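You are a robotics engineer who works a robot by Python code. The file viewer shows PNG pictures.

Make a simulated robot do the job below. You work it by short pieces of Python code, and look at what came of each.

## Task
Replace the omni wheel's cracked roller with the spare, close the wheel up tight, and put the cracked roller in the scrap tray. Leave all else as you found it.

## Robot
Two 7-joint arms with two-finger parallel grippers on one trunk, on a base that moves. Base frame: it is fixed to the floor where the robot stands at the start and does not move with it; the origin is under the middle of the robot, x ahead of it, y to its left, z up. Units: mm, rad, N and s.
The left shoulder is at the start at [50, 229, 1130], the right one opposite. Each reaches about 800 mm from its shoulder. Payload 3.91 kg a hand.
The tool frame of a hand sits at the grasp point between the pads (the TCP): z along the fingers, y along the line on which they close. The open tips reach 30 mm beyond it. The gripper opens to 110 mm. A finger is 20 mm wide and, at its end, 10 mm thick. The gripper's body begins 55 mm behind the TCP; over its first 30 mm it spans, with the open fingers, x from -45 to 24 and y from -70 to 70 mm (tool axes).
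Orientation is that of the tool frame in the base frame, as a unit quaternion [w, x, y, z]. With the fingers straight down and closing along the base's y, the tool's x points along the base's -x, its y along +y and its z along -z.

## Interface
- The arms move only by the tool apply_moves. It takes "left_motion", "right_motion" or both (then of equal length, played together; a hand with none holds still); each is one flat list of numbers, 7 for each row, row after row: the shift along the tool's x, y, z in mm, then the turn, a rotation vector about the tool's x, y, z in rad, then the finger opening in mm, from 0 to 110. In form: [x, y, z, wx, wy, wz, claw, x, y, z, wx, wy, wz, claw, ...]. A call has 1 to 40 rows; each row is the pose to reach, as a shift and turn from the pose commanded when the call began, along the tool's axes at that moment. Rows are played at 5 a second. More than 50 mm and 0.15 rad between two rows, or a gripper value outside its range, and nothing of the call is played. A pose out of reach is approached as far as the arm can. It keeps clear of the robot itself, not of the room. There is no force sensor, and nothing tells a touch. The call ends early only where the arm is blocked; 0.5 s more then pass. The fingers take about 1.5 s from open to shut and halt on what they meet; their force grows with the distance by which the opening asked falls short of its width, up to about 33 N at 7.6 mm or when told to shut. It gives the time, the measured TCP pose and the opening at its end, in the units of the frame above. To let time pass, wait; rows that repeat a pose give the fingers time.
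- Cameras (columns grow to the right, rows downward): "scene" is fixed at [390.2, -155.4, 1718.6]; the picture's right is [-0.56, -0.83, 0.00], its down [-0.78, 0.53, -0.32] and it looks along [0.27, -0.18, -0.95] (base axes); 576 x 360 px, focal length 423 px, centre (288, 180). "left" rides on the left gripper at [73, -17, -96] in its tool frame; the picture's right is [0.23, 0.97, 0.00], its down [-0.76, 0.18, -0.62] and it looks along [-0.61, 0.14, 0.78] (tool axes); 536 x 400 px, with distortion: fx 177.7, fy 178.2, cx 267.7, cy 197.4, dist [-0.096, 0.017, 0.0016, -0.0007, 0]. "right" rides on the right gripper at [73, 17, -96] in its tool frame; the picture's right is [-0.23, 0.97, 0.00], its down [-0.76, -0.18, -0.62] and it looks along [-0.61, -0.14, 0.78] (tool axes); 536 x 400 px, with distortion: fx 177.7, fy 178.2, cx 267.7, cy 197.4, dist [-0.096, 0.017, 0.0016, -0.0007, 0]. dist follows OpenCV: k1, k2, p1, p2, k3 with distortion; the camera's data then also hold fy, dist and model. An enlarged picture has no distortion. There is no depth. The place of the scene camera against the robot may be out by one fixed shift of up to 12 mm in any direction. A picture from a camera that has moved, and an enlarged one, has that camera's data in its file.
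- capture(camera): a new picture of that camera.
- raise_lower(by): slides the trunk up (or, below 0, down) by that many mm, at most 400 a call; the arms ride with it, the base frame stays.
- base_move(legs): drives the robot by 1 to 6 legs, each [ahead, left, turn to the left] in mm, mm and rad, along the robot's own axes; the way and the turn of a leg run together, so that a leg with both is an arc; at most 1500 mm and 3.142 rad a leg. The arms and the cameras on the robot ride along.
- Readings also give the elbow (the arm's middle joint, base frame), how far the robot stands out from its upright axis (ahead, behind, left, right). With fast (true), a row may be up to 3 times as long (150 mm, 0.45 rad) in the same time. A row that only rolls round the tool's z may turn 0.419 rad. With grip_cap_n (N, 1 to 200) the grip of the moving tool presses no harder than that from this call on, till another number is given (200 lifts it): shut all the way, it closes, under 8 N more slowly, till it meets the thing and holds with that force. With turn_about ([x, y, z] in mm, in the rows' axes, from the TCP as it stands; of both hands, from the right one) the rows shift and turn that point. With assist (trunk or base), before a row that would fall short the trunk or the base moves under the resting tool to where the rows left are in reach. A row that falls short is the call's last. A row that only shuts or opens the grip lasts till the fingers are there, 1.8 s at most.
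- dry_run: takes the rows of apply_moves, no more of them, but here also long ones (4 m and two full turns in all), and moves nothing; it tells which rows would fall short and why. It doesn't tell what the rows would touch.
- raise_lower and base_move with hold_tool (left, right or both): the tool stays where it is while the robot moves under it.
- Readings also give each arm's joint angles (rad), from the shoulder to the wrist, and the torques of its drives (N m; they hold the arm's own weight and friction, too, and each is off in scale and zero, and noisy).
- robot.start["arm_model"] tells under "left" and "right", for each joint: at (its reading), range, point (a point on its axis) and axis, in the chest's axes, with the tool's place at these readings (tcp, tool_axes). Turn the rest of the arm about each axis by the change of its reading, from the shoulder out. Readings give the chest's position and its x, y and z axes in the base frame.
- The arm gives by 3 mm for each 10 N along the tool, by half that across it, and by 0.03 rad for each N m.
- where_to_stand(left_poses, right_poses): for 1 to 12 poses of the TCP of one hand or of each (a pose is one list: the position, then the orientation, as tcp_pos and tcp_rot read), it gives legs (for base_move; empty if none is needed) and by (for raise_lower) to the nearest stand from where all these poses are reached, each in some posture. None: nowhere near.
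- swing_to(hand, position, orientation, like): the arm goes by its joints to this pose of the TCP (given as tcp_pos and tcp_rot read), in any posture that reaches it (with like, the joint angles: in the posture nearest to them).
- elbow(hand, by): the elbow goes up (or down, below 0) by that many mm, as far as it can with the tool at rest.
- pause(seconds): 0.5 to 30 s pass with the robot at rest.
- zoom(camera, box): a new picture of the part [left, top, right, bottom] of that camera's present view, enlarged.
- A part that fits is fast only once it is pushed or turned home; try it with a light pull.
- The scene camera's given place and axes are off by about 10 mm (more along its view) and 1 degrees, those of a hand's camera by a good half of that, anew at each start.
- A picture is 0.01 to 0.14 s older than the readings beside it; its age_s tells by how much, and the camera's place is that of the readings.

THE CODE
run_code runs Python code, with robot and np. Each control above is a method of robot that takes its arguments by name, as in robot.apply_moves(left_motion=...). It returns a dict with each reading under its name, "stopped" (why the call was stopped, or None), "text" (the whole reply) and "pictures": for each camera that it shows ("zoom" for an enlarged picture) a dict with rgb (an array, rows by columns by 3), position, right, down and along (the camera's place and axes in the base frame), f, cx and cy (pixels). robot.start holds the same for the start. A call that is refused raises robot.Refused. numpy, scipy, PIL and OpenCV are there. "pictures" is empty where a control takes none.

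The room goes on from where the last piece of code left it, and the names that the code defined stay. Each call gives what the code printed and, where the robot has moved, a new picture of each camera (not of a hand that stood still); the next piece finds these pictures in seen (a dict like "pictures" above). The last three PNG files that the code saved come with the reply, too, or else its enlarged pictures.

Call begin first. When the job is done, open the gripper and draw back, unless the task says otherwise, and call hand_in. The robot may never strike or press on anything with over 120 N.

Request:
begin()

```text
The code runs in /workdir/runs/start0.
time_s: 0.0
left_tcp_pos: [476.3, 35.0, 1096.4]
left_tcp_rot: [0.0, 0.0, 1.0, 0.0]
left_gripper_width: 110.1
left_joint angles: [1.862, 0.278, -1.484, 1.393, -1.319, 1.78, -1.988]
left_joint torques: [13.44, 0.12, 7.14, -1.52, 0.1, 0.07, -0.01]
left_elbow: [340.8, 295.1, 1218.9]
right_tcp_pos: [346.0, -333.4, 1013.0]
right_tcp_rot: [0.0, 0.0, 1.0, 0.0]
right_gripper_width: 109.8
right_joint angles: [-0.286, 2.007, 0.349, 2.162, -1.201, 1.37, -2.45]
right_joint torques: [6.2, 6.72, 3.99, -2.49, -0.12, 0.07, 0.01]
right_elbow: [107.5, -505.3, 1254.8]
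trunk travel left (down, up): [-350.0, 153.0]
robot x, y, heading: [-1.5, 1.3, -0.004]
stands out: [521.0, 295.0, 357.0, 581.0]
chest position: [-1.0, -0.2, 1130.1]
chest axes: [[1.0, 0.0, 0.0], [0.0, 1.0, 0.0], [0.0, 0.0, 1.0]]
at 0 s; pictures: scene, right, left
```

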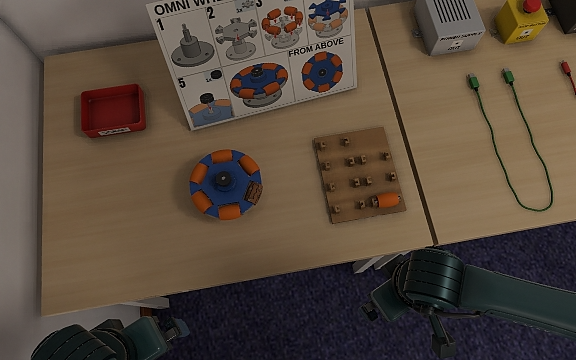

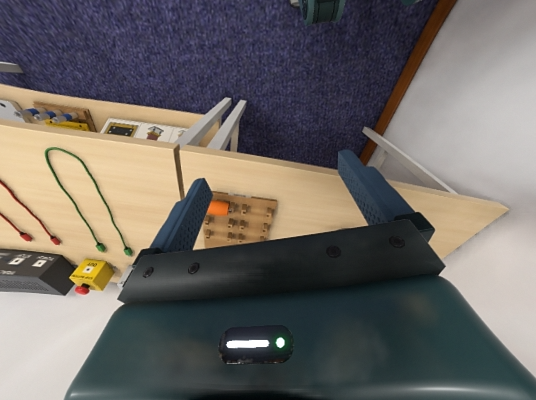

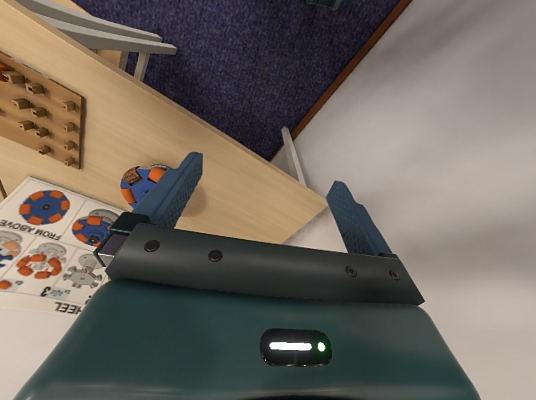

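```python
from PIL import Image
def sv(p,name):
    Image.fromarray(np.asarray(p['rgb']).astype(np.uint8)).save(name)
for n,b in [('a',[140,0,370,140]),('b',[170,135,290,235]),('c',[300,115,420,235])]:
    r=robot.zoom(camera='scene',box=b)
    p=r['pictures']['zoom']; print({k:(v if k!='rgb' else v.shape) for k,v in p.items()})
    sv(p,n+'.png')
print(robot.start.keys())
print(robot.start['arm_model'])
for k,p in robot.start['pictures'].items(): print(k,{k:(v if k!='rgb' else v.shape) for k,v in p.items()})
```

```text
{'position': array([ 390.2, -155.4, 1718.6]), 'right': array([-0.5591, -0.8291,  0.    ]), 'down': array([-0.7847,  0.5292, -0.3227]), 'along': array([ 0.2676, -0.1804, -0.9465]), 'f': 1058.9, 'cx': 370.6, 'cy': 450.8, 'age_s': 0.031, 'rgb': (360, 576, 3)}
{'position': array([ 390.2, -155.4, 1718.6]), 'right': array([-0.5591, -0.8291,  0.    ]), 'down': array([-0.7847,  0.5292, -0.3227]), 'along': array([ 0.2676, -0.1804, -0.9465]), 'f': 1522.1, 'cx': 496.8, 'cy': 162.0, 'age_s': 0.031, 'rgb': (360, 576, 3)}
{'position': array([ 390.2, -155.4, 1718.6]), 'right': array([-0.5591, -0.8291,  0.    ]), 'down': array([-0.7847,  0.5292, -0.3227]), 'along': array([ 0.2676, -0.1804, -0.9465]), 'f': 1268.4, 'cx': 72.0, 'cy': 195.0, 'age_s': 0.031, 'rgb': (360, 576, 3)}
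dict_keys(['stopped', 'text', 'time_s', 'left_tcp_pos', 'left_tcp_rot', 'left_gripper_width', 'left_joint angles', 'left_joint torques', 'left_elbow', 'right_tcp_pos', 'right_tcp_rot', 'right_gripper_width', 'right_joint angles', 'right_joint torques', 'right_elbow', 'trunk travel left (down, up)', 'robot x, y, heading', 'stands out', 'chest position', 'chest axes', 'pictures', 'arm_model'])
{'left': {'at': [1.86296, 0.27698, -1.4844, 1.39207, -1.31877, 1.78006, -1.98758], 'range': [[-1.15192, 2.96706], [-0.40143, 2.56563], [-2.56563, 2.56563], [0.03491, 2.51327], [-2.86234, 2.86234], [-2.00713, 2.00713], [-3.00197, 3.00197]], 'point': [[50.0, 164.6, 0.0], [50.0, 229.0, 0.0], [135.7, 254.4, 25.8], [340.3, 294.6, 89.1], [395.6, 217.5, 113.9], [476.4, 35.1, 156.3], [476.4, 35.1, 101.3]], 'axis': [[0.0, -1.0, 0.0], [-0.288, 0.0, 0.9576], [-0.9211, -0.2734, -0.2771], [0.3095, -0.083, -0.9473], [-0.3961, 0.8944, -0.2078], [0.9143, 0.4049, 0.0001], [-0.0002, 0.0, 1.0]], 'slides': [False, False, False, False, False, False, False], 'tcp': [476.4, 35.1, -33.7], 'tool_axes': [[-1.0, -0.0001, -0.0002], [-0.0001, 1.0, 0.0], [0.0002, 0.0, -1.0]]}, 'right': {'at': [-0.28588, 2.0073, 0.34854, 2.16176, -1.20026, 1.36973, -2.45044], 'range': [[-1.15192, 2.96706], [-0.40143, 2.56563], [-2.56563, 2.56563], [0.03491, 2.51327], [-2.86234, 2.86234], [-2.00713, 2.00713], [-3.00197, 3.00197]], 'point': [[50.0, -164.6, 0.0], [50.0, -229.0, 0.0], [61.1, -313.3, 37.7], [106.7, -507.1, 126.4], [192.2, -460.5, 114.3], [346.2, -333.1, 73.6], [346.2, -333.1, 18.6]], 'axis': [[0.0, -1.0, 0.0], [-0.9594, 0.0, 0.282], [0.1192, -0.9063, 0.4056], [-0.0874, 0.3973, 0.9135], [0.7549, 0.6247, -0.1995], [-0.6375, 0.7704, 0.0003], [0.0, 0.0004, -1.0]], 'slides': [False, False, False, False, False, False, False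], 'tcp': [346.2, -333.0, -116.4], 'tool_axes': [[-1.0, -0.0001, 0.0], [-0.0001, 1.0, 0.0004], [0.0, 0.0004, -1.0]]}}
scene {'position': array([ 390.2, -155.4, 1718.6]), 'right': array([-0.5591, -0.8291,  0.    ]), 'down': array([-0.7847,  0.5292, -0.3227]), 'along': array([ 0.2676, -0.1804, -0.9465]), 'f': 422.8, 'cx': 288.0, 'cy': 180.0, 'age_s': 0.031, 'rgb': (360, 576, 3)}
right {'position': array([ 272.6, -317. , 1108.7]), 'right': array([0.2255, 0.9743, 0.003 ]), 'down': array([ 0.7612, -0.1781,  0.6236]), 'along': array([ 0.6081, -0.1384, -0.7817]), 'f': 177.7, 'cx': 267.7, 'cy': 197.4, 'fy': 178.2, 'dist': array([-0.096 ,  0.017 ,  0.0016, -0.0007,  0.    ]), 'model': 'radial', 'age_s': 0.043, 'rgb': (400, 536, 3)}
left {'position': array([ 404.4,   16. , 1193.9]), 'right': array([-2.270e-01,  9.739e-01, -5.000e-04]), 'down': array([0.762 , 0.1779, 0.6227]), 'along': array([ 0.6065,  0.1411, -0.7825]), 'f': 177.7, 'cx': 267.7, 'cy': 197.4, 'fy': 178.2, 'dist': array([-0.096 ,  0.017 ,  0.0016, -0.0007,  0.    ]), 'model': 'radial', 'age_s': 0.032, 'rgb': (400, 536, 3)}
at 0 s; pictures: a.png, b.png, c.png
```

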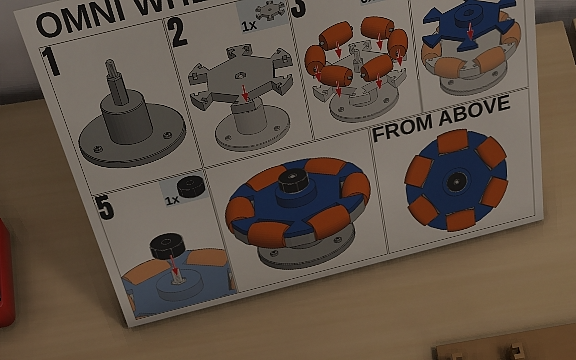

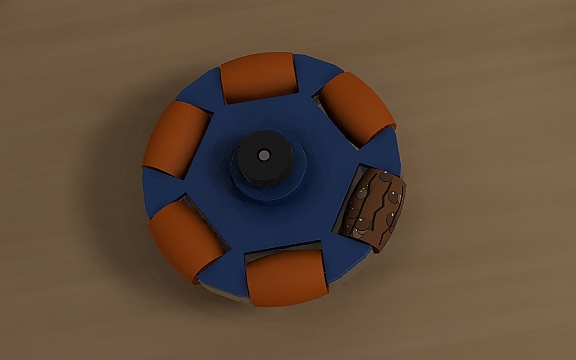

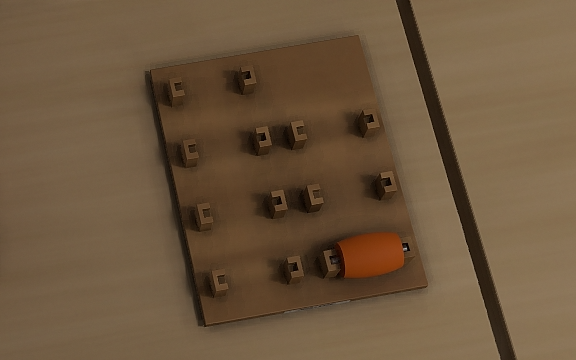

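```python
for n,b in [('a',[150,0,270,75]),('b',[255,0,365,65]),('c',[170,55,300,135])]:
    r=robot.zoom(camera='scene',box=b)
    p=r['pictures']['zoom']
    im=Image.fromarray(p['rgb']); im=im.resize((1152,720),Image.LANCZOS)
    a=np.asarray(im).astype(float); a=np.clip(a*1.7,0,255).astype(np.uint8)
    Image.fromarray(a).save(n+'.png')
```

```text
at 0 s; pictures: a.png, b.png, c.png
```

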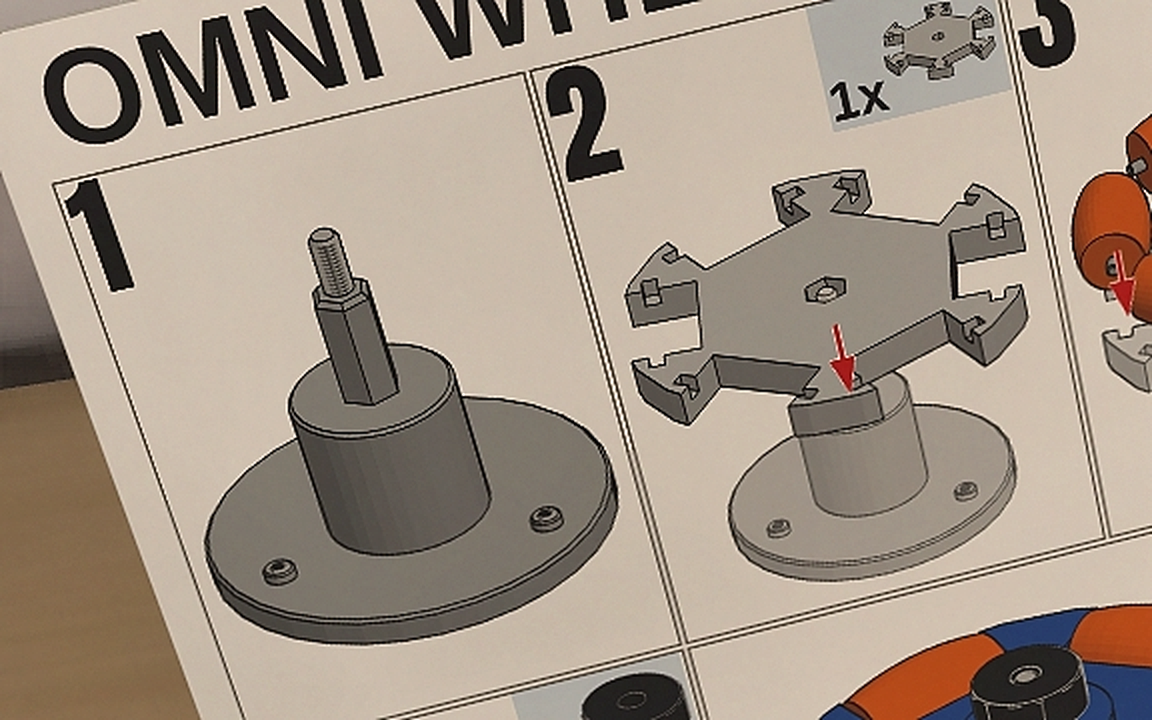

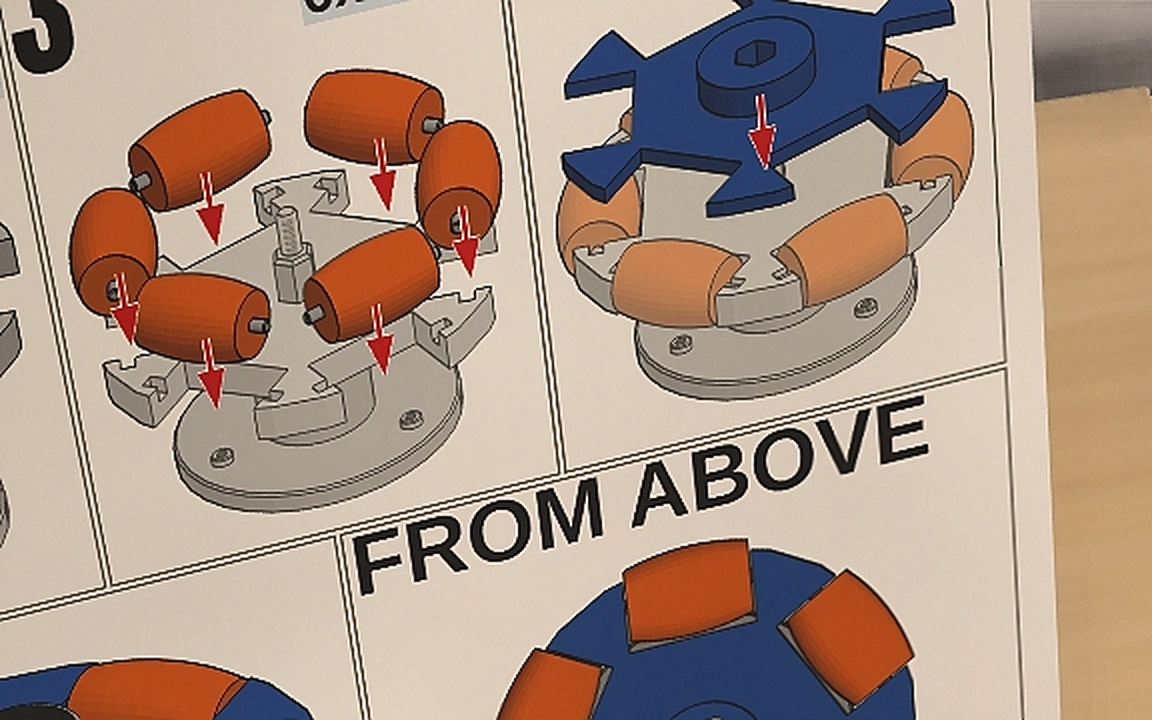

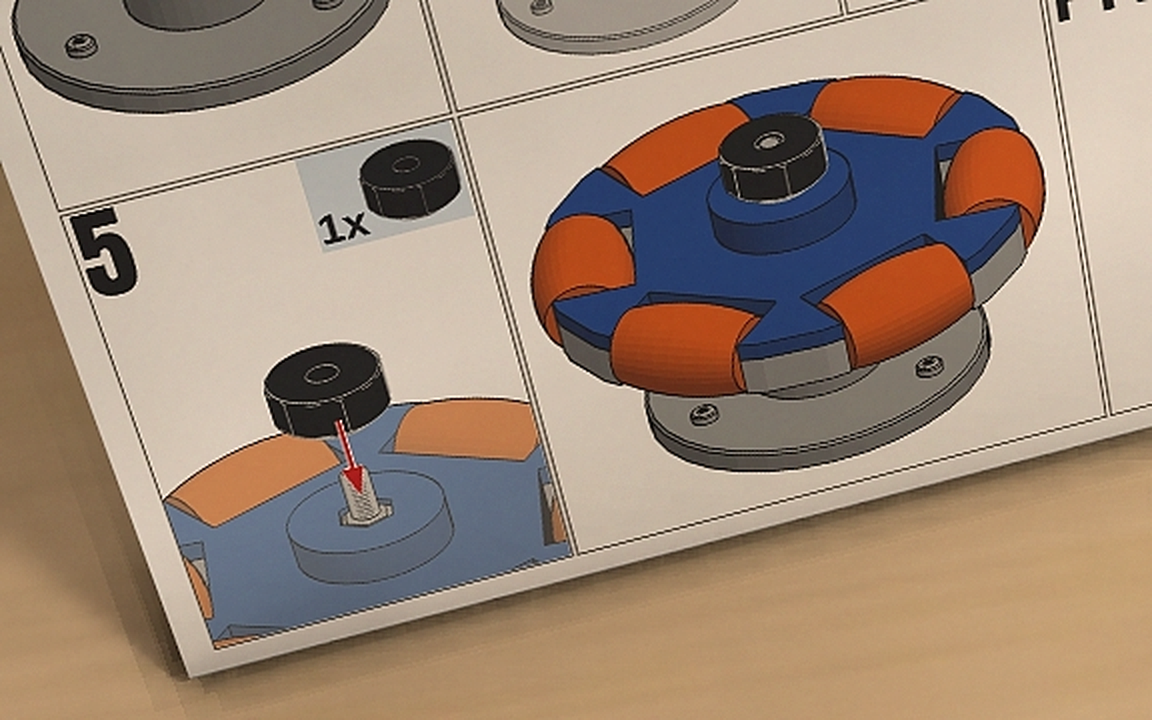

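```python
import cv2
from scipy.spatial.transform import Rotation as Rot
np.set_printoptions(precision=3,suppress=True,linewidth=150)
def camR(p): return np.array([p['right'],p['down'],p['along']]).T
def ray(p,u,v):
    fx=p['f']; fy=p.get('fy',fx)
    if 'dist' in p and p['dist'] is not None:
        K=np.array([[fx,0,p['cx']],[0,fy,p['cy']],[0,0,1.]])
        xy=cv2.undistortPointsIter(np.array([[[u,v]]],float),K,np.array(p['dist'],float),None,None,(3,100,1e-9))[0,0]
    else: xy=[(u-p['cx'])/fx,(v-p['cy'])/fy]
    d=camR(p)@np.array([xy[0],xy[1],1.]); return np.array(p['position'],float),d/np.linalg.norm(d)
def onz(p,u,v,z):
    o,d=ray(p,u,v); return o+d*(z-o[2])/d[2]
def proj(p,X):
    X=np.atleast_2d(np.array(X,float))
    c=(X-p['position'])@camR(p)
    x=c[:,0]/c[:,2]; y=c[:,1]/c[:,2]
    if 'dist' in p and p['dist'] is not None:
        k1,k2,p1,p2,k3=p['dist']; r2=x*x+y*y; s=1+k1*r2+k2*r2*r2+k3*r2**3
        x,y=x*s+2*p1*x*y+p2*(r2+2*x*x), y*s+p1*(r2+2*y*y)+2*p2*x*y
    return np.stack([p['f']*x+p['cx'],p.get('fy',p['f'])*y+p['cy']],1)
def tri(obs):
    A=np.zeros((3,3));b=np.zeros(3);rs=[]
    for p,u,v in obs:
        o,d=ray(p,u,v); M=np.eye(3)-np.outer(d,d); A+=M; b+=M@o; rs.append((M,o))
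    X=np.linalg.solve(A,b); return X,[round(float(np.linalg.norm(M@(X-o))),2) for M,o in rs]
S=robot.start['pictures']
sc,L,R_=S['scene'],S['left'],S['right']
print(tri([(sc,387,200),(R_,219,208)]))
print(tri([(sc,42,316),(R_,508,209),(L,328,205)]))
print(tri([(sc,435,246),(R_,178,146)]))
print(tri([(sc,314,139),(L,79,168)]))
print(tri([(sc,333,223),(L,85,97),(R_,277,200)]))
for z in [760,780,800,820]:
    print(z,[onz(sc,u,v,z) for u,v in [(42,316),(435,246),(44,56),(226,184),(387,200),(112,110),(191,130),(357,88)]])
```

```text
(array([ 481.479, -468.804,  845.378]), [3.82, 3.82])
(array([690.546, 257.44 , 805.457]), [4.4, 5.22, 5.77])
(array([ 348.645, -498.839,  819.773]), [5.16, 5.16])
(array([ 706.235, -431.001,  811.543]), [10.4, 10.4])
(array([ 520.747, -352.697,  803.485]), [11.2, 10.43, 0.94])
760 [array([700.965, 275.595, 760.   ]), array([ 342.81 , -526.632,  760.   ]), array([1313.399,    5.375,  760.   ]), array([ 735.623, -209.726,  760.   ]), array([ 489.438, -503.753,  760.   ]), array([1066.699,  -72.626,  760.   ]), array([ 905.908, -211.088,  760.   ]), array([ 769.912, -626.735,  760.   ])]
780 [array([694.481, 266.603, 780.   ]), array([ 343.798, -518.886,  780.   ]), array([1294.137,    2.021,  780.   ]), array([ 728.417, -208.592,  780.   ]), array([ 487.368, -496.485,  780.   ]), array([1052.584,  -74.353,  780.   ]), array([ 895.149, -209.926,  780.   ]), array([ 761.99 , -616.901,  780.   ])]
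800 [array([687.998, 257.611, 800.   ]), array([ 344.787, -511.141,  800.   ]), array([1274.876,   -1.334,  800.   ]), array([ 721.21 , -207.459,  800.   ]), array([ 485.297, -489.217,  800.   ]), array([1038.47,  -76.08,  800.  ]), array([ 884.389, -208.764,  800.   ]), array([ 754.067, -607.067,  800.   ])]
820 [array([681.514, 248.619, 820.   ]), array([ 345.776, -503.396,  820.   ]), array([1255.615,   -4.688,  820.   ]), array([ 714.003, -206.325,  820.   ]), array([ 483.227, -481.949,  820.   ]), array([1024.356,  -77.807,  820.   ]), array([ 873.63 , -207.603,  820.   ]), array([ 746.145, -597.233,  820.   ])]
at 0 s; pictures: none, as the robot has not moved
```

```python
for n,c,b in [('a','right',[200,0,480,200]),('b','left',[200,0,480,200])]:
    r=robot.zoom(camera=c,box=b); sv(r['pictures']['zoom'],n+'.png')
print(onz(R_,320,22,50),onz(R_,410,3,50),onz(L,320,3,50))
print('legs',onz(R_,245,101,0),onz(R_,228,99,0),onz(R_,364,128,0),onz(L,285,128,0))
print('skirting',onz(L,410,0,0),onz(L,280,145,0),onz(R_,440,0,0),onz(R_,362,155,0))
q=[0,0,1,0]
print(robot.where_to_stand(left_poses=[[700,-205,920]+q,[1030,-77,880]+q],right_poses=[[700,-205,920]+q,[481,-469,860]+q])['text'])
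```

```text
[162.235 -44.677  50.   ] [171.801 353.947  50.   ] [100.753 197.6    50.   ]
legs [ 422.479 -480.842    0.   ] [ 388.869 -571.598    0.   ] [728.049 205.425   0.   ] [731.346 209.845   0.   ]
skirting [-39.209 632.386   0.   ] [853.806 208.971   0.   ] [186.891 517.939   0.   ] [918.406 206.658   0.   ]
legs: [[375.0, -75.0, 0.0], [0.0, 0.0, -0.524]]
by: 0.0
at 0 s; pictures: scene, a.png, b.png
```

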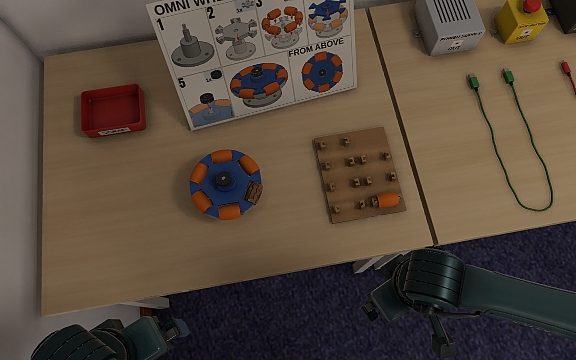

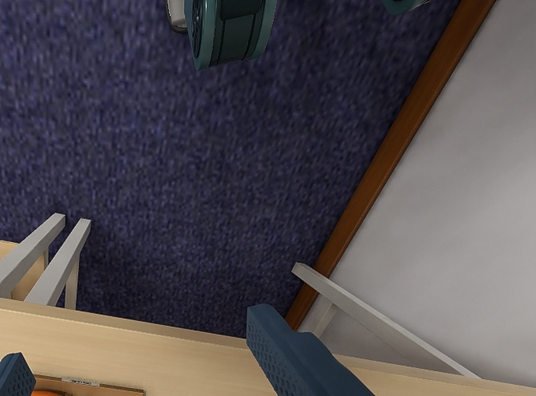

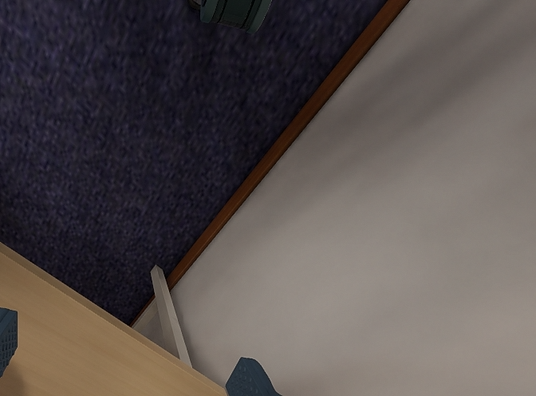

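```python
def q2R(q): return Rot.from_quat([q[1],q[2],q[3],q[0]]).as_matrix()
def R2q(R):
    q=Rot.from_matrix(R).as_quat(); return [float(q[3]),float(q[0]),float(q[1]),float(q[2])]
def Rz(a): return Rot.from_rotvec([0,0,a]).as_matrix()
def Ry(a): return Rot.from_rotvec([0,a,0]).as_matrix()
def Rx(a): return Rot.from_rotvec([a,0,0]).as_matrix()
DOWN=np.diag([-1.,1,-1])
def down(yaw): return Rz(yaw)@DOWN
last=robot.start
cmd={}; grip={'left':110.,'right':110.}
def meas(h,r=None):
    r=r or last
    return np.array(r[h+'_tcp_pos'],float),q2R(r[h+'_tcp_rot'])
def sync(h=None):
    for k in ([h] if h else ['left','right']): cmd[k]=meas(k)
sync()
def yawof(R): 
    M=R@DOWN.T; return float(np.arctan2(M[1,0]-M[0,1],M[0,0]+M[1,1]))
def stat(h,r=None):
    r=r or last; p,R=meas(h,r)
    e=Rot.from_matrix(R@cmd[h][1].T).as_rotvec()
    print(h,'t',r['time_s'],'pos',p,'yaw %.3f'%yawof(R),'z',R[:,2],'err',p-cmd[h][0],e,'w',r[h+'_gripper_width'],'stopped',r['stopped'])
    print('   j',np.array(r[h+'_joint angles']),'tq',np.array(r[h+'_joint torques']),'elbow',r[h+'_elbow'])
def rows_for(h,poses):
    p0,R0=cmd[h]; out=[]
    for p,R,g in poses:
        out+=list(R0.T@(np.array(p)-p0))+list(Rot.from_matrix(R0.T@R).as_rotvec())+[g]
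    return [float(x) for x in out]
def interp(p0,R0,p1,R1,g,step=30,rstep=0.12):
    rv=Rot.from_matrix(R0.T@R1).as_rotvec()
    n=int(max(1,np.ceil(np.linalg.norm(p1-p0)/step),np.ceil(np.linalg.norm(rv)/rstep)))
    return [(p0+(p1-p0)*i/n,R0@Rot.from_rotvec(rv*i/n).as_matrix(),g) for i in range(1,n+1)]
def play(h,poses,**kw):
    global last
    for i in range(0,len(poses),40):
        ch=poses[i:i+40]
        r=robot.apply_moves(**{h+'_motion':rows_for(h,ch)},**kw); last=r
        cmd[h]=(np.array(ch[-1][0],float),ch[-1][1]); grip[h]=ch[-1][2]
        if r['stopped']:
            print('STOPPED',r['stopped']); print(r['text']); sync(h); return r
    return r
def goto(h,p=None,R=None,g=None,step=30,rstep=0.12,hold=0,**kw):
    p0,R0=cmd[h]
    p=p0 if p is None else np.array(p,float); R=R0 if R is None else R; g=grip[h] if g is None else g
    ps=interp(p0,R0,p,R,g,step,rstep); ps+= [ps[-1]]*hold
    return play(h,ps,**kw)
def dry(h,poses):
    r=robot.dry_run(**{h+'_motion':rows_for(h,poses)}); print(r['text']); return r
r=goto('right',R=Ry(0.7)@DOWN); stat('right'); print(r['text'])
```

```text
right t 1.7 pos [ 346.4 -333.6 1013.3] yaw 0.000 z [-0.646  0.004 -0.763] err [ 0.4 -0.2  0.3] [ 0.004  0.002 -0.001] w 109.8 stopped None
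   j [-0.754  2.354  0.469  1.698 -0.726  1.751 -2.717] tq [10.68  4.52  3.14 -3.1   0.35  0.83  0.09] elbow [215.6, -444.0, 1280.2]
time_s: 1.7
left_tcp_pos: [476.2, 34.7, 1096.6]
left_tcp_rot: [0.0, 0.0, 1.0, 0.0]
left_gripper_width: 110.1
left_joint angles: [1.864, 0.278, -1.485, 1.393, -1.319, 1.78, -1.988]
left_joint torques: [13.31, 0.14, 7.26, -1.81, 0.13, 0.1, -0.01]
left_elbow: [340.8, 295.1, 1218.9]
right_tcp_pos: [346.4, -333.6, 1013.3]
right_tcp_rot: [-0.344, 0.0, 0.939, 0.002]
right_gripper_width: 109.8
right_joint angles: [-0.754, 2.354, 0.469, 1.698, -0.726, 1.751, -2.717]
right_joint torques: [10.68, 4.52, 3.14, -3.1, 0.35, 0.83, 0.09]
right_elbow: [215.6, -444.0, 1280.2]
right joints allow a turn about the tool's z of: [5.76, -0.349]
trunk travel left (down, up): [-350.0, 153.0]
robot x, y, heading: [-1.5, 1.3, -0.004]
stands out: [526.0, 295.0, 357.0, 516.0]
chest position: [-1.1, -0.4, 1130.1]
chest axes: [[1.0, 0.0, 0.0002], [0.0, 1.0, 0.0002], [-0.0002, -0.0002, 1.0]]
at 2 s; pictures: scene, right
```

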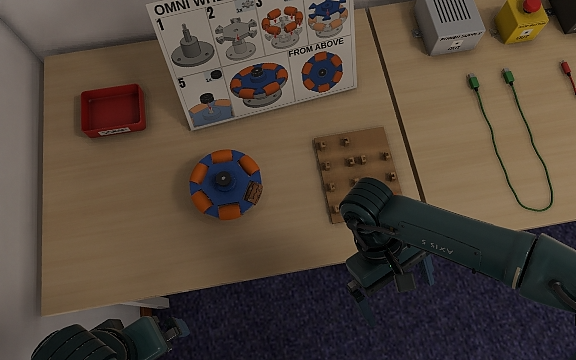

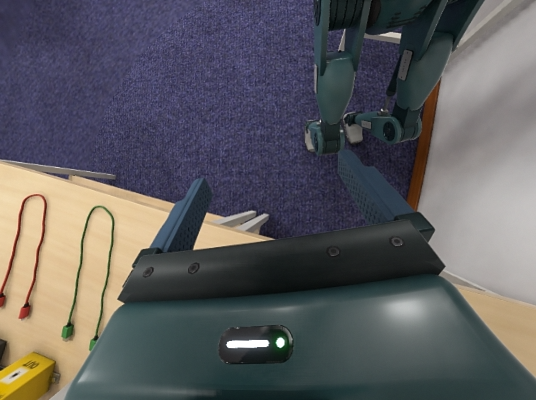

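```python
r=goto('right',R=Ry(1.15)@DOWN); stat('right')
p=r['pictures']['right']
pts={}
im=p['rgb'].copy()
for x in [0,100,200,300]:
    for z in [800]:
        uv=proj(p,[[x,y,z] for y in range(-200,201,20)])
        for u,v in uv: cv2.circle(im,(int(u),int(v)),1,(255,255,0) if x!=200 else (255,0,0),-1)
Image.fromarray(im).resize((1072,800)).save('a.png')
```

```text
right t 3.0 pos [ 345.5 -332.9 1012.2] yaw -0.007 z [-0.902  0.005 -0.432] err [-0.5  0.5 -0.8] [-0.002 -0.026 -0.006] w 109.8 stopped None
   j [-0.956  2.562  0.358  1.471 -0.515  2.011 -2.873] tq [13.74  2.88  2.18 -2.89  0.25  1.13  0.01] elbow [277.4, -394.2, 1265.3]
Traceback (most recent call last):
  File "code6", line 3, in <module>
    p=r['pictures']['right']
      ~~~~~~~~~~~~~^^^^^^^^^
KeyError: 'right'
at 3 s; pictures: scene, right
```

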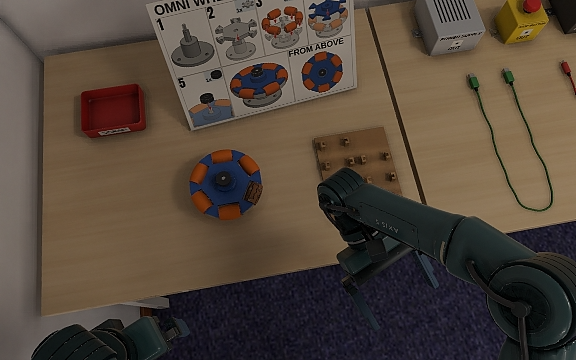

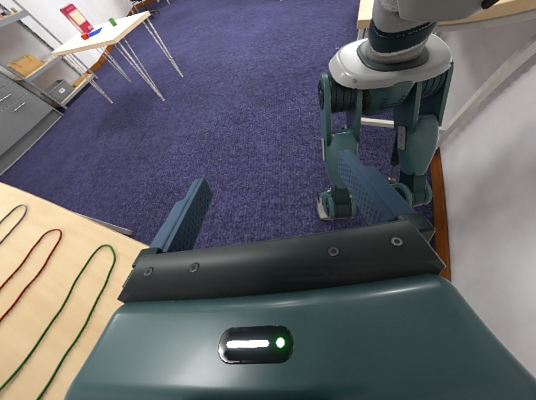

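```python
r=goto('right',p=[330,-300,1080],R=DOWN); stat('right')
r=goto('left',p=[360,150,1100],R=DOWN); stat('left')
TH=-0.425
r=robot.base_move(legs=[[0,0,TH],[260,30,0]]); last=r; sync(); print(r['text'])
```

```text
right t 5.5 pos [ 327.3 -299.5 1080.4] yaw 0.004 z [ 0.028  0.002 -1.   ] err [-2.7  0.5  0.4] [ 0.002 -0.028  0.004] w 109.8 stopped None
   j [-0.192  2.061  0.506  2.194 -1.037  1.487 -2.367] tq [ 5.4   6.2   3.63 -3.8  -0.03  0.12 -0.01] elbow [97.8, -502.0, 1277.7]
left t 7.1 pos [ 357.3  149.7 1099.6] yaw -0.002 z [ 0.002 -0.002 -1.   ] err [-2.7 -0.3 -0.4] [-0.002 -0.002 -0.002] w 110.1 stopped None
   j [ 1.881  0.756 -1.377  2.03  -1.178  1.822 -1.794] tq [ 9.75 -1.32  6.35 -2.68  0.24  0.15 -0.01] elbow [277.5, 425.5, 1206.2]
time_s: 10.4
left_tcp_pos: [638.2, -95.2, 1097.8]
left_tcp_rot: [0.0, 0.212, 0.977, 0.0]
left_gripper_width: 110.1
left_joint angles: [1.881, 0.752, -1.377, 2.028, -1.178, 1.824, -1.794]
left_joint torques: [10.52, -0.75, 6.58, -2.28, 0.1, 0.09, 0.0]
left_elbow: [678.9, 190.1, 1207.6]
right_tcp_pos: [423.5, -489.8, 1081.2]
right_tcp_rot: [0.011, 0.211, 0.977, -0.002]
right_gripper_width: 109.8
right_joint angles: [-0.194, 2.063, 0.506, 2.19, -1.035, 1.487, -2.367]
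right_joint torques: [5.96, 5.51, 3.34, -3.42, -0.16, 0.04, 0.04]
right_elbow: [129.9, -572.2, 1277.3]
trunk travel left (down, up): [-350.0, 153.0]
robot x, y, heading: [252.7, -82.2, -0.428]
stands out: [404.0, 295.0, 490.0, 571.0]
chest position: [249.3, -80.7, 1130.0]
chest axes: [[0.9098, -0.4151, -0.0004], [0.4151, 0.9098, 0.0], [0.0004, -0.0002, 1.0]]
at 10 s; pictures: scene, right, left
```

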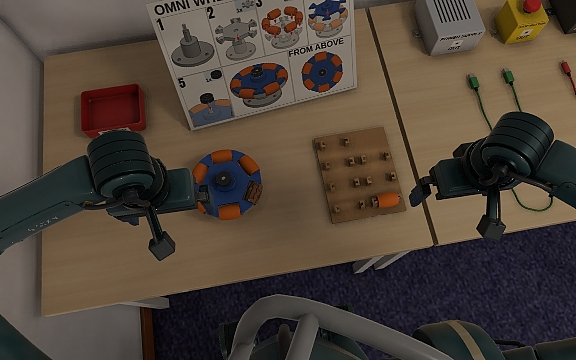

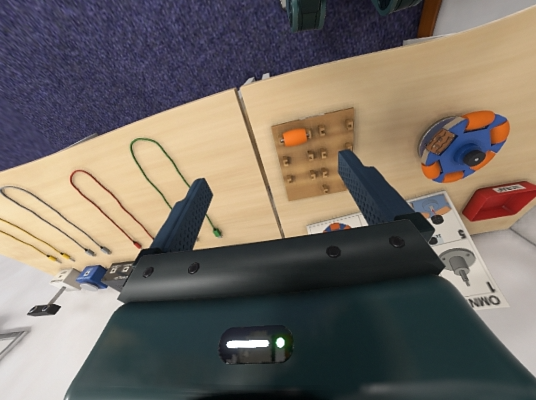

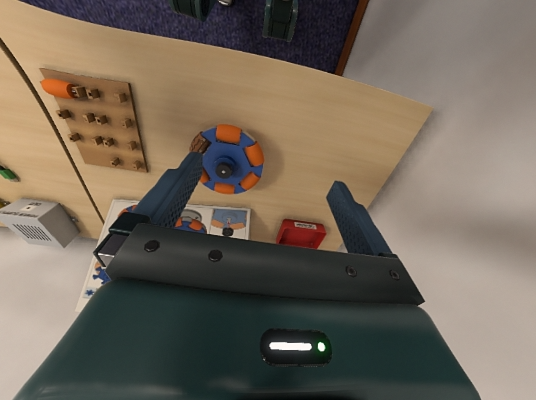

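```python
TH=-0.428
def T(a,l,z): # table/robot-aligned frame (origin base origin) -> base
    return Rz(TH)@np.array([a,l,z],float)
def Ti(p): return Rz(-TH)@np.array(p,float)
def zm(cam,X,half,name=None,gain=1.0,scale=2):
    p=robot.capture(camera=cam)['pictures'][cam]
    u,v=proj(p,X)[0]; H,W=p['rgb'].shape[:2]
    hw=half*W/H
    l=min(max(0,u-hw),W-2*hw); t=min(max(0,v-half),H-2*half)
    z=robot.zoom(camera=cam,box=[int(round(l)),int(round(t)),int(round(l+2*hw)),int(round(t+2*half))])['pictures']['zoom']
    if name: show(z,name,gain,scale)
    return z
def show(z,name,gain=1.0,scale=2,pts=None):
    a=np.clip(z['rgb'].astype(float)*gain,0,255).astype(np.uint8)
    a=cv2.resize(a,None,fx=scale,fy=scale,interpolation=cv2.INTER_CUBIC)
    if pts is not None:
        for u,v in proj(z,pts):
            if abs(u)<5000 and abs(v)<5000: cv2.circle(a,(int(round(((u+.5)*scale-.5)*16)),int(round(((v+.5)*scale-.5)*16))),16,(0,255,0),-1,cv2.LINE_AA,4)
    Image.fromarray(a).save(name+'.png')
Ls,Rs,Ss=seen['left'],seen['right'],seen['scene']
X,e=tri([(Ls,224,171),(Rs,476,158),(Ss,223.5,178)]);print(X,e,Ti(X))
zl=zm('left',X,45,'a');zr=zm('right',X,50,'b'); zs=zm('right',[490,-465,840],50,'c')
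print({k:v for k,v in zl.items() if k!='rgb'})
```

```text
[ 712.028 -202.022  891.85 ] [8.41, 2.19, 9.66] [731.651 111.73  891.85 ]
{'position': array([ 564.9,  -79.8, 1196.1]), 'right': array([0.198, 0.98 , 0.001]), 'down': array([ 0.767, -0.155,  0.623]), 'along': array([ 0.611, -0.123, -0.782]), 'f': 744.3, 'cx': 474.8, 'cy': 328.5, 'age_s': 0.023}
at 10 s; pictures: a.png, b.png, c.png
```

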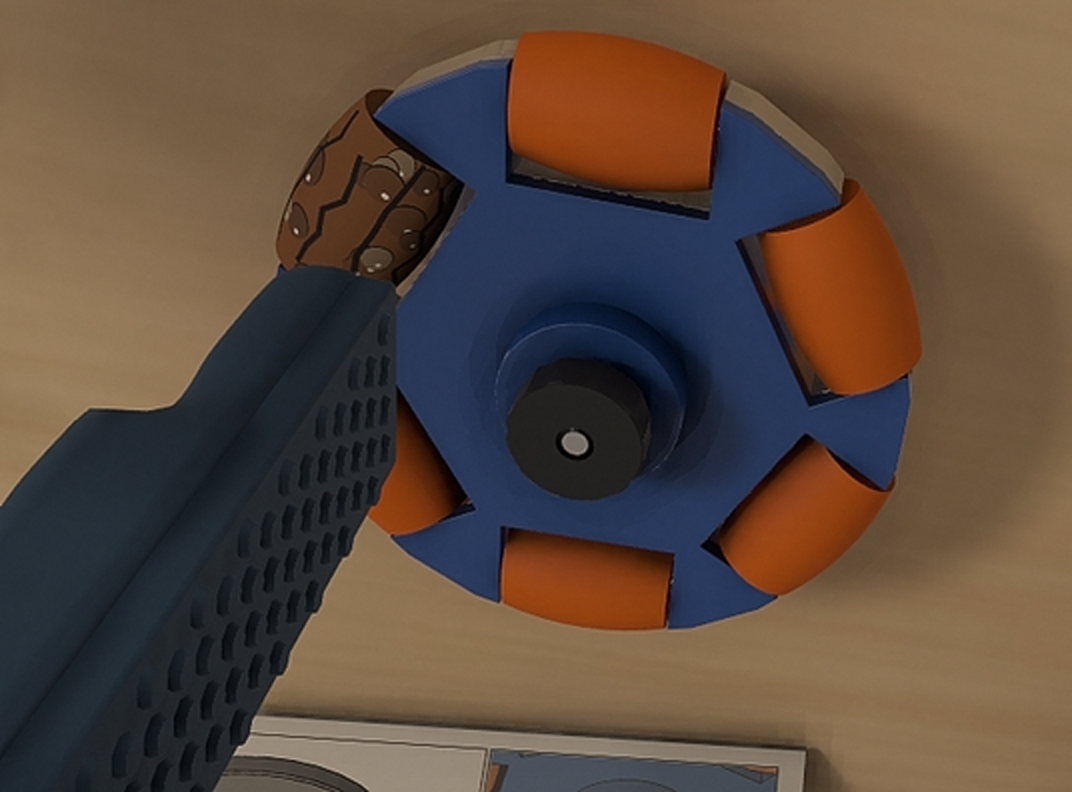

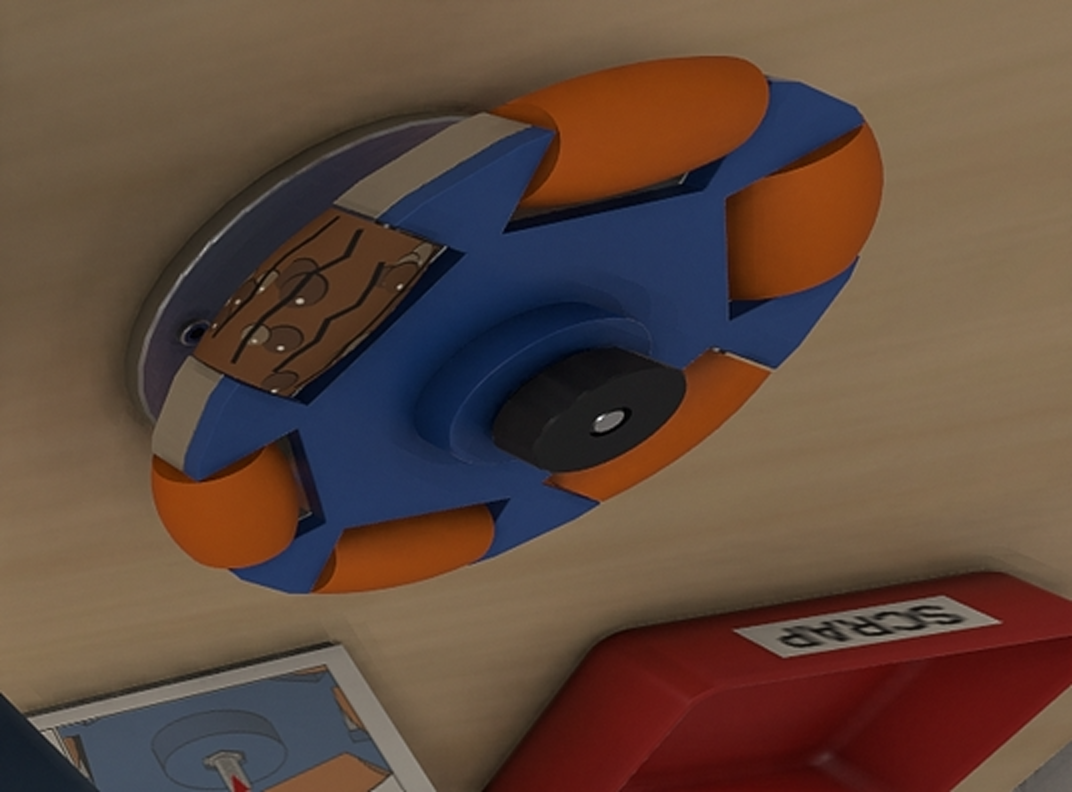

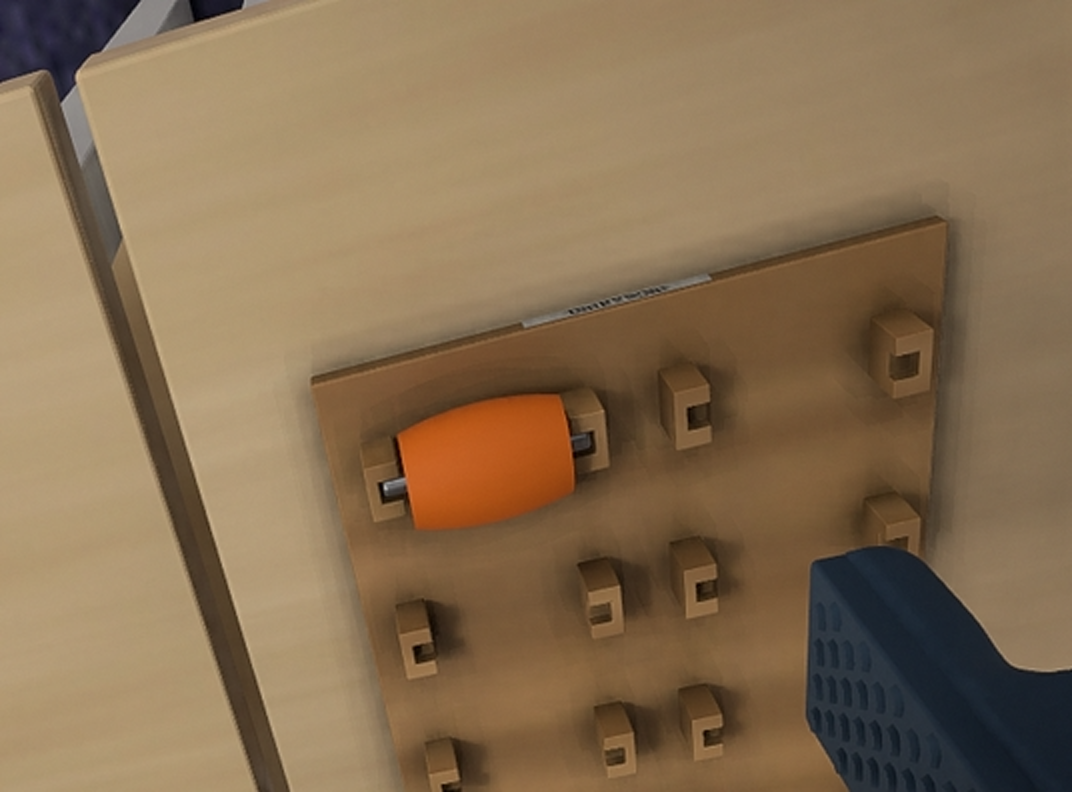

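```python
r=robot.base_move(legs=[[0,-85,0]]); last=r; sync()
r=goto('left',p=T(700,130,1090),R=down(TH)); stat('left'); print(Ti(last['left_elbow']))
r=robot.base_move(legs=[[0,0,0.28]]); last=r; sync(); print(r['text'])
print(Ti(last['left_elbow']),Ti(last['left_tcp_pos']),Ti(last['right_tcp_pos']))
```

```text
left t 12.8 pos [ 689.6 -172.6 1090.5] yaw -0.427 z [-0.002  0.    -1.   ] err [-1.215 -0.337  0.5  ] [0.    0.002 0.001] w 110.1 stopped None
   j [ 1.862  0.757 -1.478  1.763 -1.297  1.813 -2.093] tq [11.93 -1.12  7.04 -1.38  0.   -0.01  0.03] elbow [641.3, 118.8, 1203.5]
[ 534.145  374.257 1203.5  ]
time_s: 14.2
left_tcp_pos: [674.6, -40.4, 1090.3]
left_tcp_rot: [0.0, 0.076, 0.997, 0.001]
left_gripper_width: 110.1
left_joint angles: [1.864, 0.757, -1.478, 1.766, -1.299, 1.812, -2.089]
left_joint torques: [11.8, -1.38, 7.05, -1.92, 0.11, 0.15, -0.02]
left_elbow: [551.8, 223.1, 1206.1]
right_tcp_pos: [493.9, -505.0, 1080.5]
right_tcp_rot: [0.012, 0.073, 0.997, 0.0]
right_gripper_width: 109.8
right_joint angles: [-0.197, 2.061, 0.504, 2.194, -1.04, 1.484, -2.365]
right_joint torques: [6.4, 5.4, 3.67, -3.01, -0.21, 0.03, 0.06]
right_elbow: [236.4, -664.7, 1282.1]
trunk travel left (down, up): [-352.0, 151.0]
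robot x, y, heading: [212.5, -156.4, -0.149]
stands out: [485.0, 295.0, 491.0, 572.0]
chest position: [213.1, -158.3, 1133.0]
chest axes: [[0.9889, -0.1486, 0.0], [0.1486, 0.9889, 0.0002], [-0.0001, -0.0002, 1.0]]
[ 409.428  432.002 1206.1  ] [ 630.518  243.238 1090.3  ] [ 658.95  -254.454 1080.5  ]
at 14 s; pictures: scene, right, left
```

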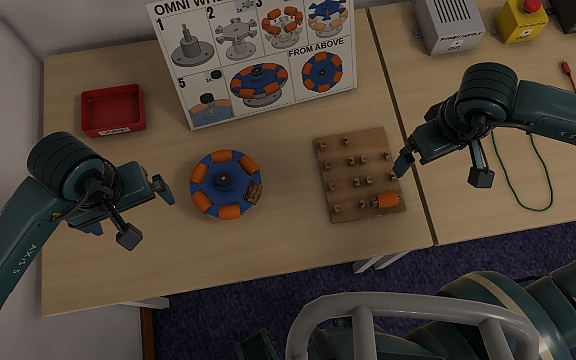

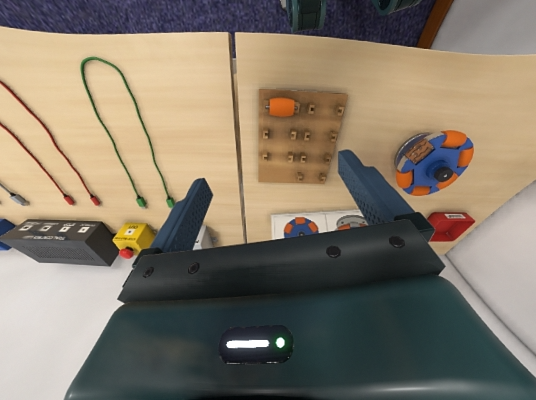

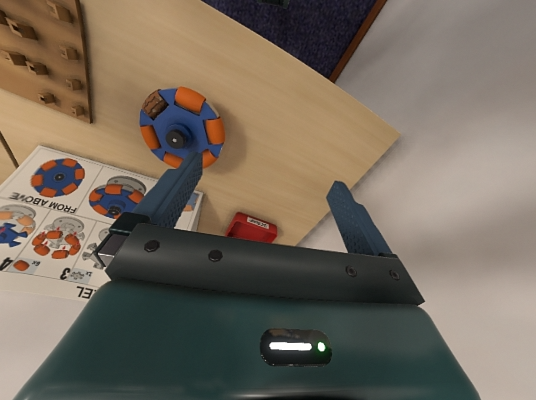

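```python
def blob(z,X,rad=60):
    g=cv2.GaussianBlur(z['rgb'].astype(np.float32),(0,0),1.0)
    u,v=proj(z,X)[0]
    mn=g.min(2); mx=g.max(2)
    best=None
    for th in [70,55,90]:
        m=((mn>th)&(mx-mn<0.3*mx)).astype(np.uint8)
        n,lab,st,ce=cv2.connectedComponentsWithStats(m)
        for i in range(1,n):
            if not 40<st[i,4]<4000: continue
            mk=(lab==i).astype(np.uint8)
            ring=cv2.dilate(mk,np.ones((21,21),np.uint8))-cv2.dilate(mk,np.ones((9,9),np.uint8))
            rv=np.percentile(mx[ring>0],90)
            if rv<0.7*mx[mk>0].mean():
                d=np.hypot(ce[i][0]-u,ce[i][1]-v)
                if best is None or d<best[0]: best=(d,ce[i]+0.5,st[i,4])
        if best: break
    return best
X0=np.array([712,-202,892.])
cal={'left':[],'right':[]}
def calview(h):
    z=zm(h,X0,36); b=blob(z,X0)
    big=zm(h,X0,100)
    cal[h].append(dict(z=z,b=b,big=big,pose=meas(h)))
    print(h,len(cal[h])-1,b, 'elbow',Ti(last[h+'_elbow']),'j',last[h+'_joint angles'])
def sheet(h,name,i0=0):
    ims=[]
    for c in cal[h][i0:]:
        a=c['z']['rgb'].copy()
        if c['b']: cv2.drawMarker(a,tuple(int(x) for x in c['b'][1]),(255,0,0),0,10,1)
        ims.append(cv2.resize(a,(357,266),interpolation=cv2.INTER_AREA))
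    while len(ims)%4: ims.append(ims[0]*0)
    Image.fromarray(np.vstack([np.hstack(ims[i:i+4]) for i in range(0,len(ims),4)])).save(name+'.png')
calview('left')
for dp,yaw,tl in [((0,20,130),TH,0),((0,0,75),TH,0),((0,0,75),TH-0.8,0),((0,0,110),TH-1.5,0)]:
    r=goto('left',p=X0+T(*dp),R=down(yaw)@Ry(tl),hold=1); calview('left')
sheet('left','a')
```

```text
left 0 (np.float64(31.23030768253295), array([295.583, 237.617]), np.int32(240)) elbow [ 409.428  432.002 1206.1  ] j [1.864, 0.757, -1.478, 1.766, -1.299, 1.812, -2.089]
left 1 (np.float64(42.20706746849724), array([285.244, 245.426]), np.int32(484)) elbow [ 513.512  332.749 1179.3  ] j [1.717, 0.309, -1.534, 1.379, -1.449, 1.679, -2.335]
left 2 (np.float64(49.485195397888674), array([286.238, 250.045]), np.int32(721)) elbow [ 518.226  323.139 1149.8  ] j [1.632, 0.271, -1.58, 1.398, -1.515, 1.588, -2.285]
left 3 (np.float64(41.14020107863497), array([286.729, 239.758]), np.int32(726)) elbow [ 516.674  326.058 1145.3  ] j [1.593, 0.274, -1.539, 1.401, -1.555, 1.609, -3.009]
left 4 (np.float64(41.25942085483863), array([286.387, 239.485]), np.int32(733)) elbow [ 521.227  325.717 1142.1  ] j [1.595, 0.276, -1.539, 1.401, -1.555, 1.609, -3.009]
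at 19 s; pictures: scene, left, a.png
```

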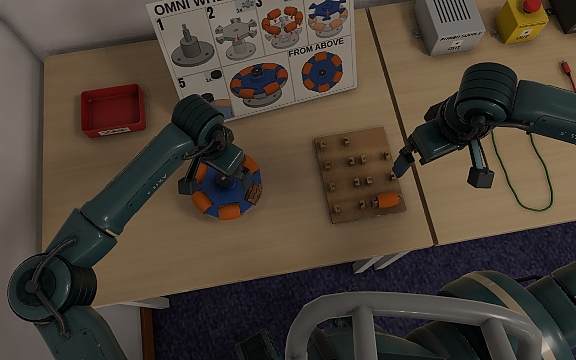

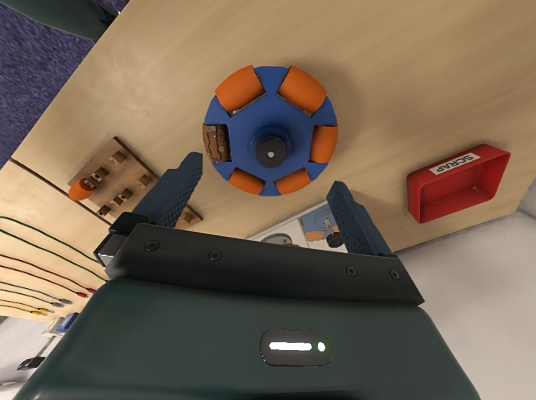

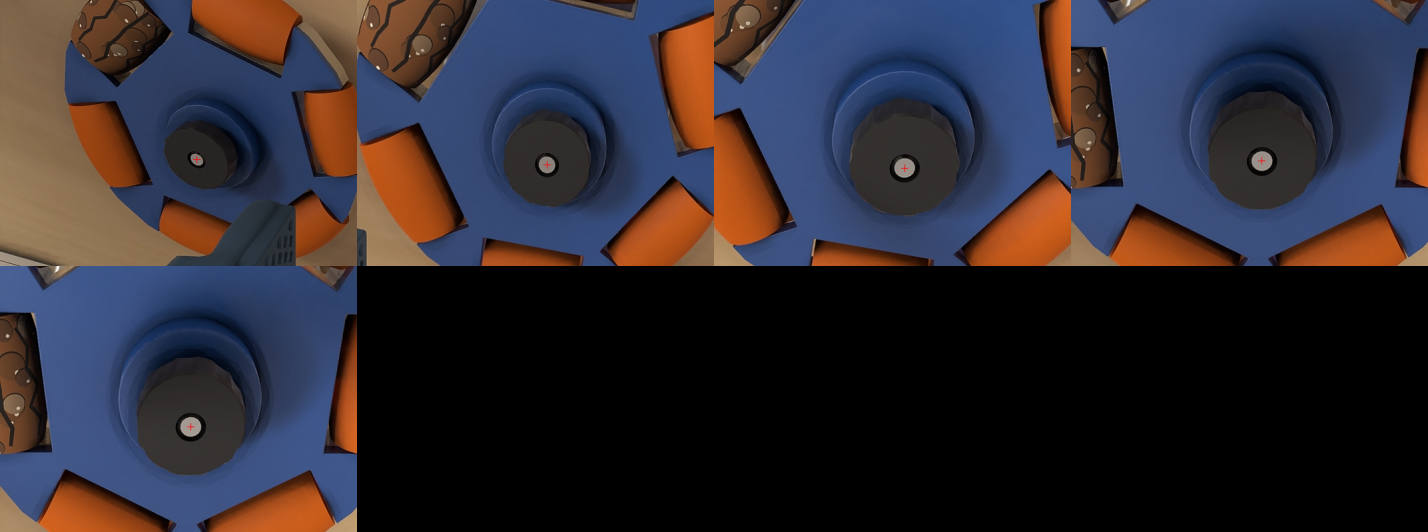

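```python
print(last['text']); print([k for k in last.keys()])
```

```text
time_s: 18.7
left_tcp_pos: [712.7, -201.3, 967.5]
left_tcp_rot: [0.0, 0.541, 0.841, -0.001]
left_gripper_width: 110.1
left_joint angles: [1.595, 0.276, -1.539, 1.401, -1.555, 1.609, -3.009]
left_joint torques: [14.67, -0.28, 7.39, -0.3, 0.12, 0.08, 0.04]
left_elbow: [609.4, 80.0, 1142.1]
left hand out of reach, approached as far as the arm can: row 1 (row 1: joint 7 at its end (1 is at the shoulder); short by 5.0 mm and 0.122 rad)
right_tcp_pos: [492.5, -502.2, 1079.4]
right_tcp_rot: [0.013, 0.073, 0.997, 0.0]
right_gripper_width: 109.8
right_joint angles: [-0.202, 2.056, 0.497, 2.201, -1.051, 1.473, -2.361]
right_joint torques: [6.14, 5.88, 3.46, -3.4, -0.16, 0.1, 0.03]
right_elbow: [236.9, -666.9, 1286.1]
left joints allow a turn about the tool's z of: [0.0, -5.934]
trunk travel left (down, up): [-357.0, 146.0]
robot x, y, heading: [212.5, -156.3, -0.149]
stands out: [565.0, 295.0, 354.0, 572.0]
chest position: [213.0, -159.5, 1137.4]
chest axes: [[0.989, -0.1482, 0.0], [0.1482, 0.989, 0.0], [0.0, 0.0, 1.0]]
['stopped', 'text', 'time_s', 'left_tcp_pos', 'left_tcp_rot', 'left_gripper_width', 'left_joint angles', 'left_joint torques', 'left_elbow', 'left hand out of reach, approached as far as the arm can', 'right_tcp_pos', 'right_tcp_rot', 'right_gripper_width', 'right_joint angles', 'right_joint torques', 'right_elbow', "left joints allow a turn about the tool's z of", 'trunk travel left (down, up)', 'robot x, y, heading', 'stands out', 'chest position', 'chest axes', 'pictures']
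at 19 s; pictures: none, as the robot has not moved
```

```python
class Short(Exception): pass
def play(h,poses,**kw):
    global last
    for i in range(0,len(poses),40):
        ch=poses[i:i+40]
        r=robot.apply_moves(**{h+'_motion':rows_for(h,ch)},**kw); last=r
        cmd[h]=(np.array(ch[-1][0],float),ch[-1][1]); grip[h]=ch[-1][2]
        bad=[k for k in r if 'out of reach' in k]
        if r['stopped'] or bad:
            print(r['text']); sync(h); raise Short(str(r['stopped'])+str(bad))
        ex=[k for k in r if k not in KNOWN and 'allow a turn' not in k]
        if ex: print('NOTE',{k:r[k] for k in ex})
    return r
KNOWN=set(robot.start.keys())
sync()
for dp,yaw,tl,tx in [((0,0,90),TH+0.8,0,0),((0,0,90),TH+1.6,0,0),((0,0,90),TH+2.3,0,0),((0,0,90),TH+1.0,0,0),((-20,0,90),TH,-0.45,0),((0,0,90),TH,0.3,0),((0,20,90),TH,0,0.4),((0,0,90),TH,0,-0.35),((-50,0,80),TH,0,0),((0,70,110),TH,0,0)]:
    p1=X0+T(*dp); R1=Rz(yaw)@Ry(tl)@Rx(tx)@DOWN
    r=goto('left',p=p1,R=R1,hold=1); calview('left')
sheet('left','a',5)
```

```text
left 5 (np.float64(47.27367124927689), array([276.06 , 248.988]), np.int32(621)) elbow [ 516.673  321.001 1155.3  ] j [1.621, 0.271, -1.529, 1.396, -1.531, 1.632, -1.496]
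left 6 (np.float64(39.15373689454648), array([268.194, 245.471]), np.int32(611)) elbow [ 522.701  324.411 1153.6  ] j [1.623, 0.271, -1.534, 1.398, -1.527, 1.628, -0.691]
left 7 (np.float64(38.087132081113914), array([260.349, 240.777]), np.int32(596)) elbow [ 518.347  325.282 1153.2  ] j [1.627, 0.272, -1.539, 1.398, -1.524, 1.623, 0.009]
left 8 (np.float64(43.117171170793405), array([276.798, 244.608]), np.int32(610)) elbow [ 521.524  320.246 1152.5  ] j [1.614, 0.271, -1.518, 1.398, -1.539, 1.639, -1.297]
left 9 (np.float64(55.72309815827258), array([280.563, 262.595]), np.int32(603)) elbow [ 486.137  373.239 1161.9  ] j [1.684, 0.469, -1.63, 1.887, -1.895, 1.349, -1.953]
left 10 (np.float64(36.30623515400804), array([290.105, 232.565]), np.int32(521)) elbow [ 539.379  275.084 1154.9  ] j [1.646, 0.11, -1.59, 1.042, -1.316, 1.836, -2.461]
left 11 (np.float64(56.45307950430907), array([313.142, 254.557]), np.int32(717)) elbow [ 533.237  282.284 1186.5  ] j [1.756, 0.126, -1.751, 1.344, -1.602, 1.777, -2.246]
left 12 (np.float64(39.56969078848349), array([271.826, 241.011]), np.int32(642)) elbow [ 497.245  359.731 1125.5  ] j [1.548, 0.412, -1.447, 1.426, -1.347, 1.447, -2.416]
left 13 (np.float64(43.12273914534678), array([287.833, 240.549]), np.int32(448)) elbow [ 501.402  352.065 1160.6  ] j [1.669, 0.38, -1.6, 1.658, -1.485, 1.566, -2.147]
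left 14 (np.float64(52.857458438929264), array([302.192, 258.808]), np.int32(555)) elbow [ 490.126  360.88  1167.6  ] j [1.7, 0.422, -1.574, 1.412, -1.463, 1.632, -2.431]
at 39 s; pictures: scene, left, a.png
```

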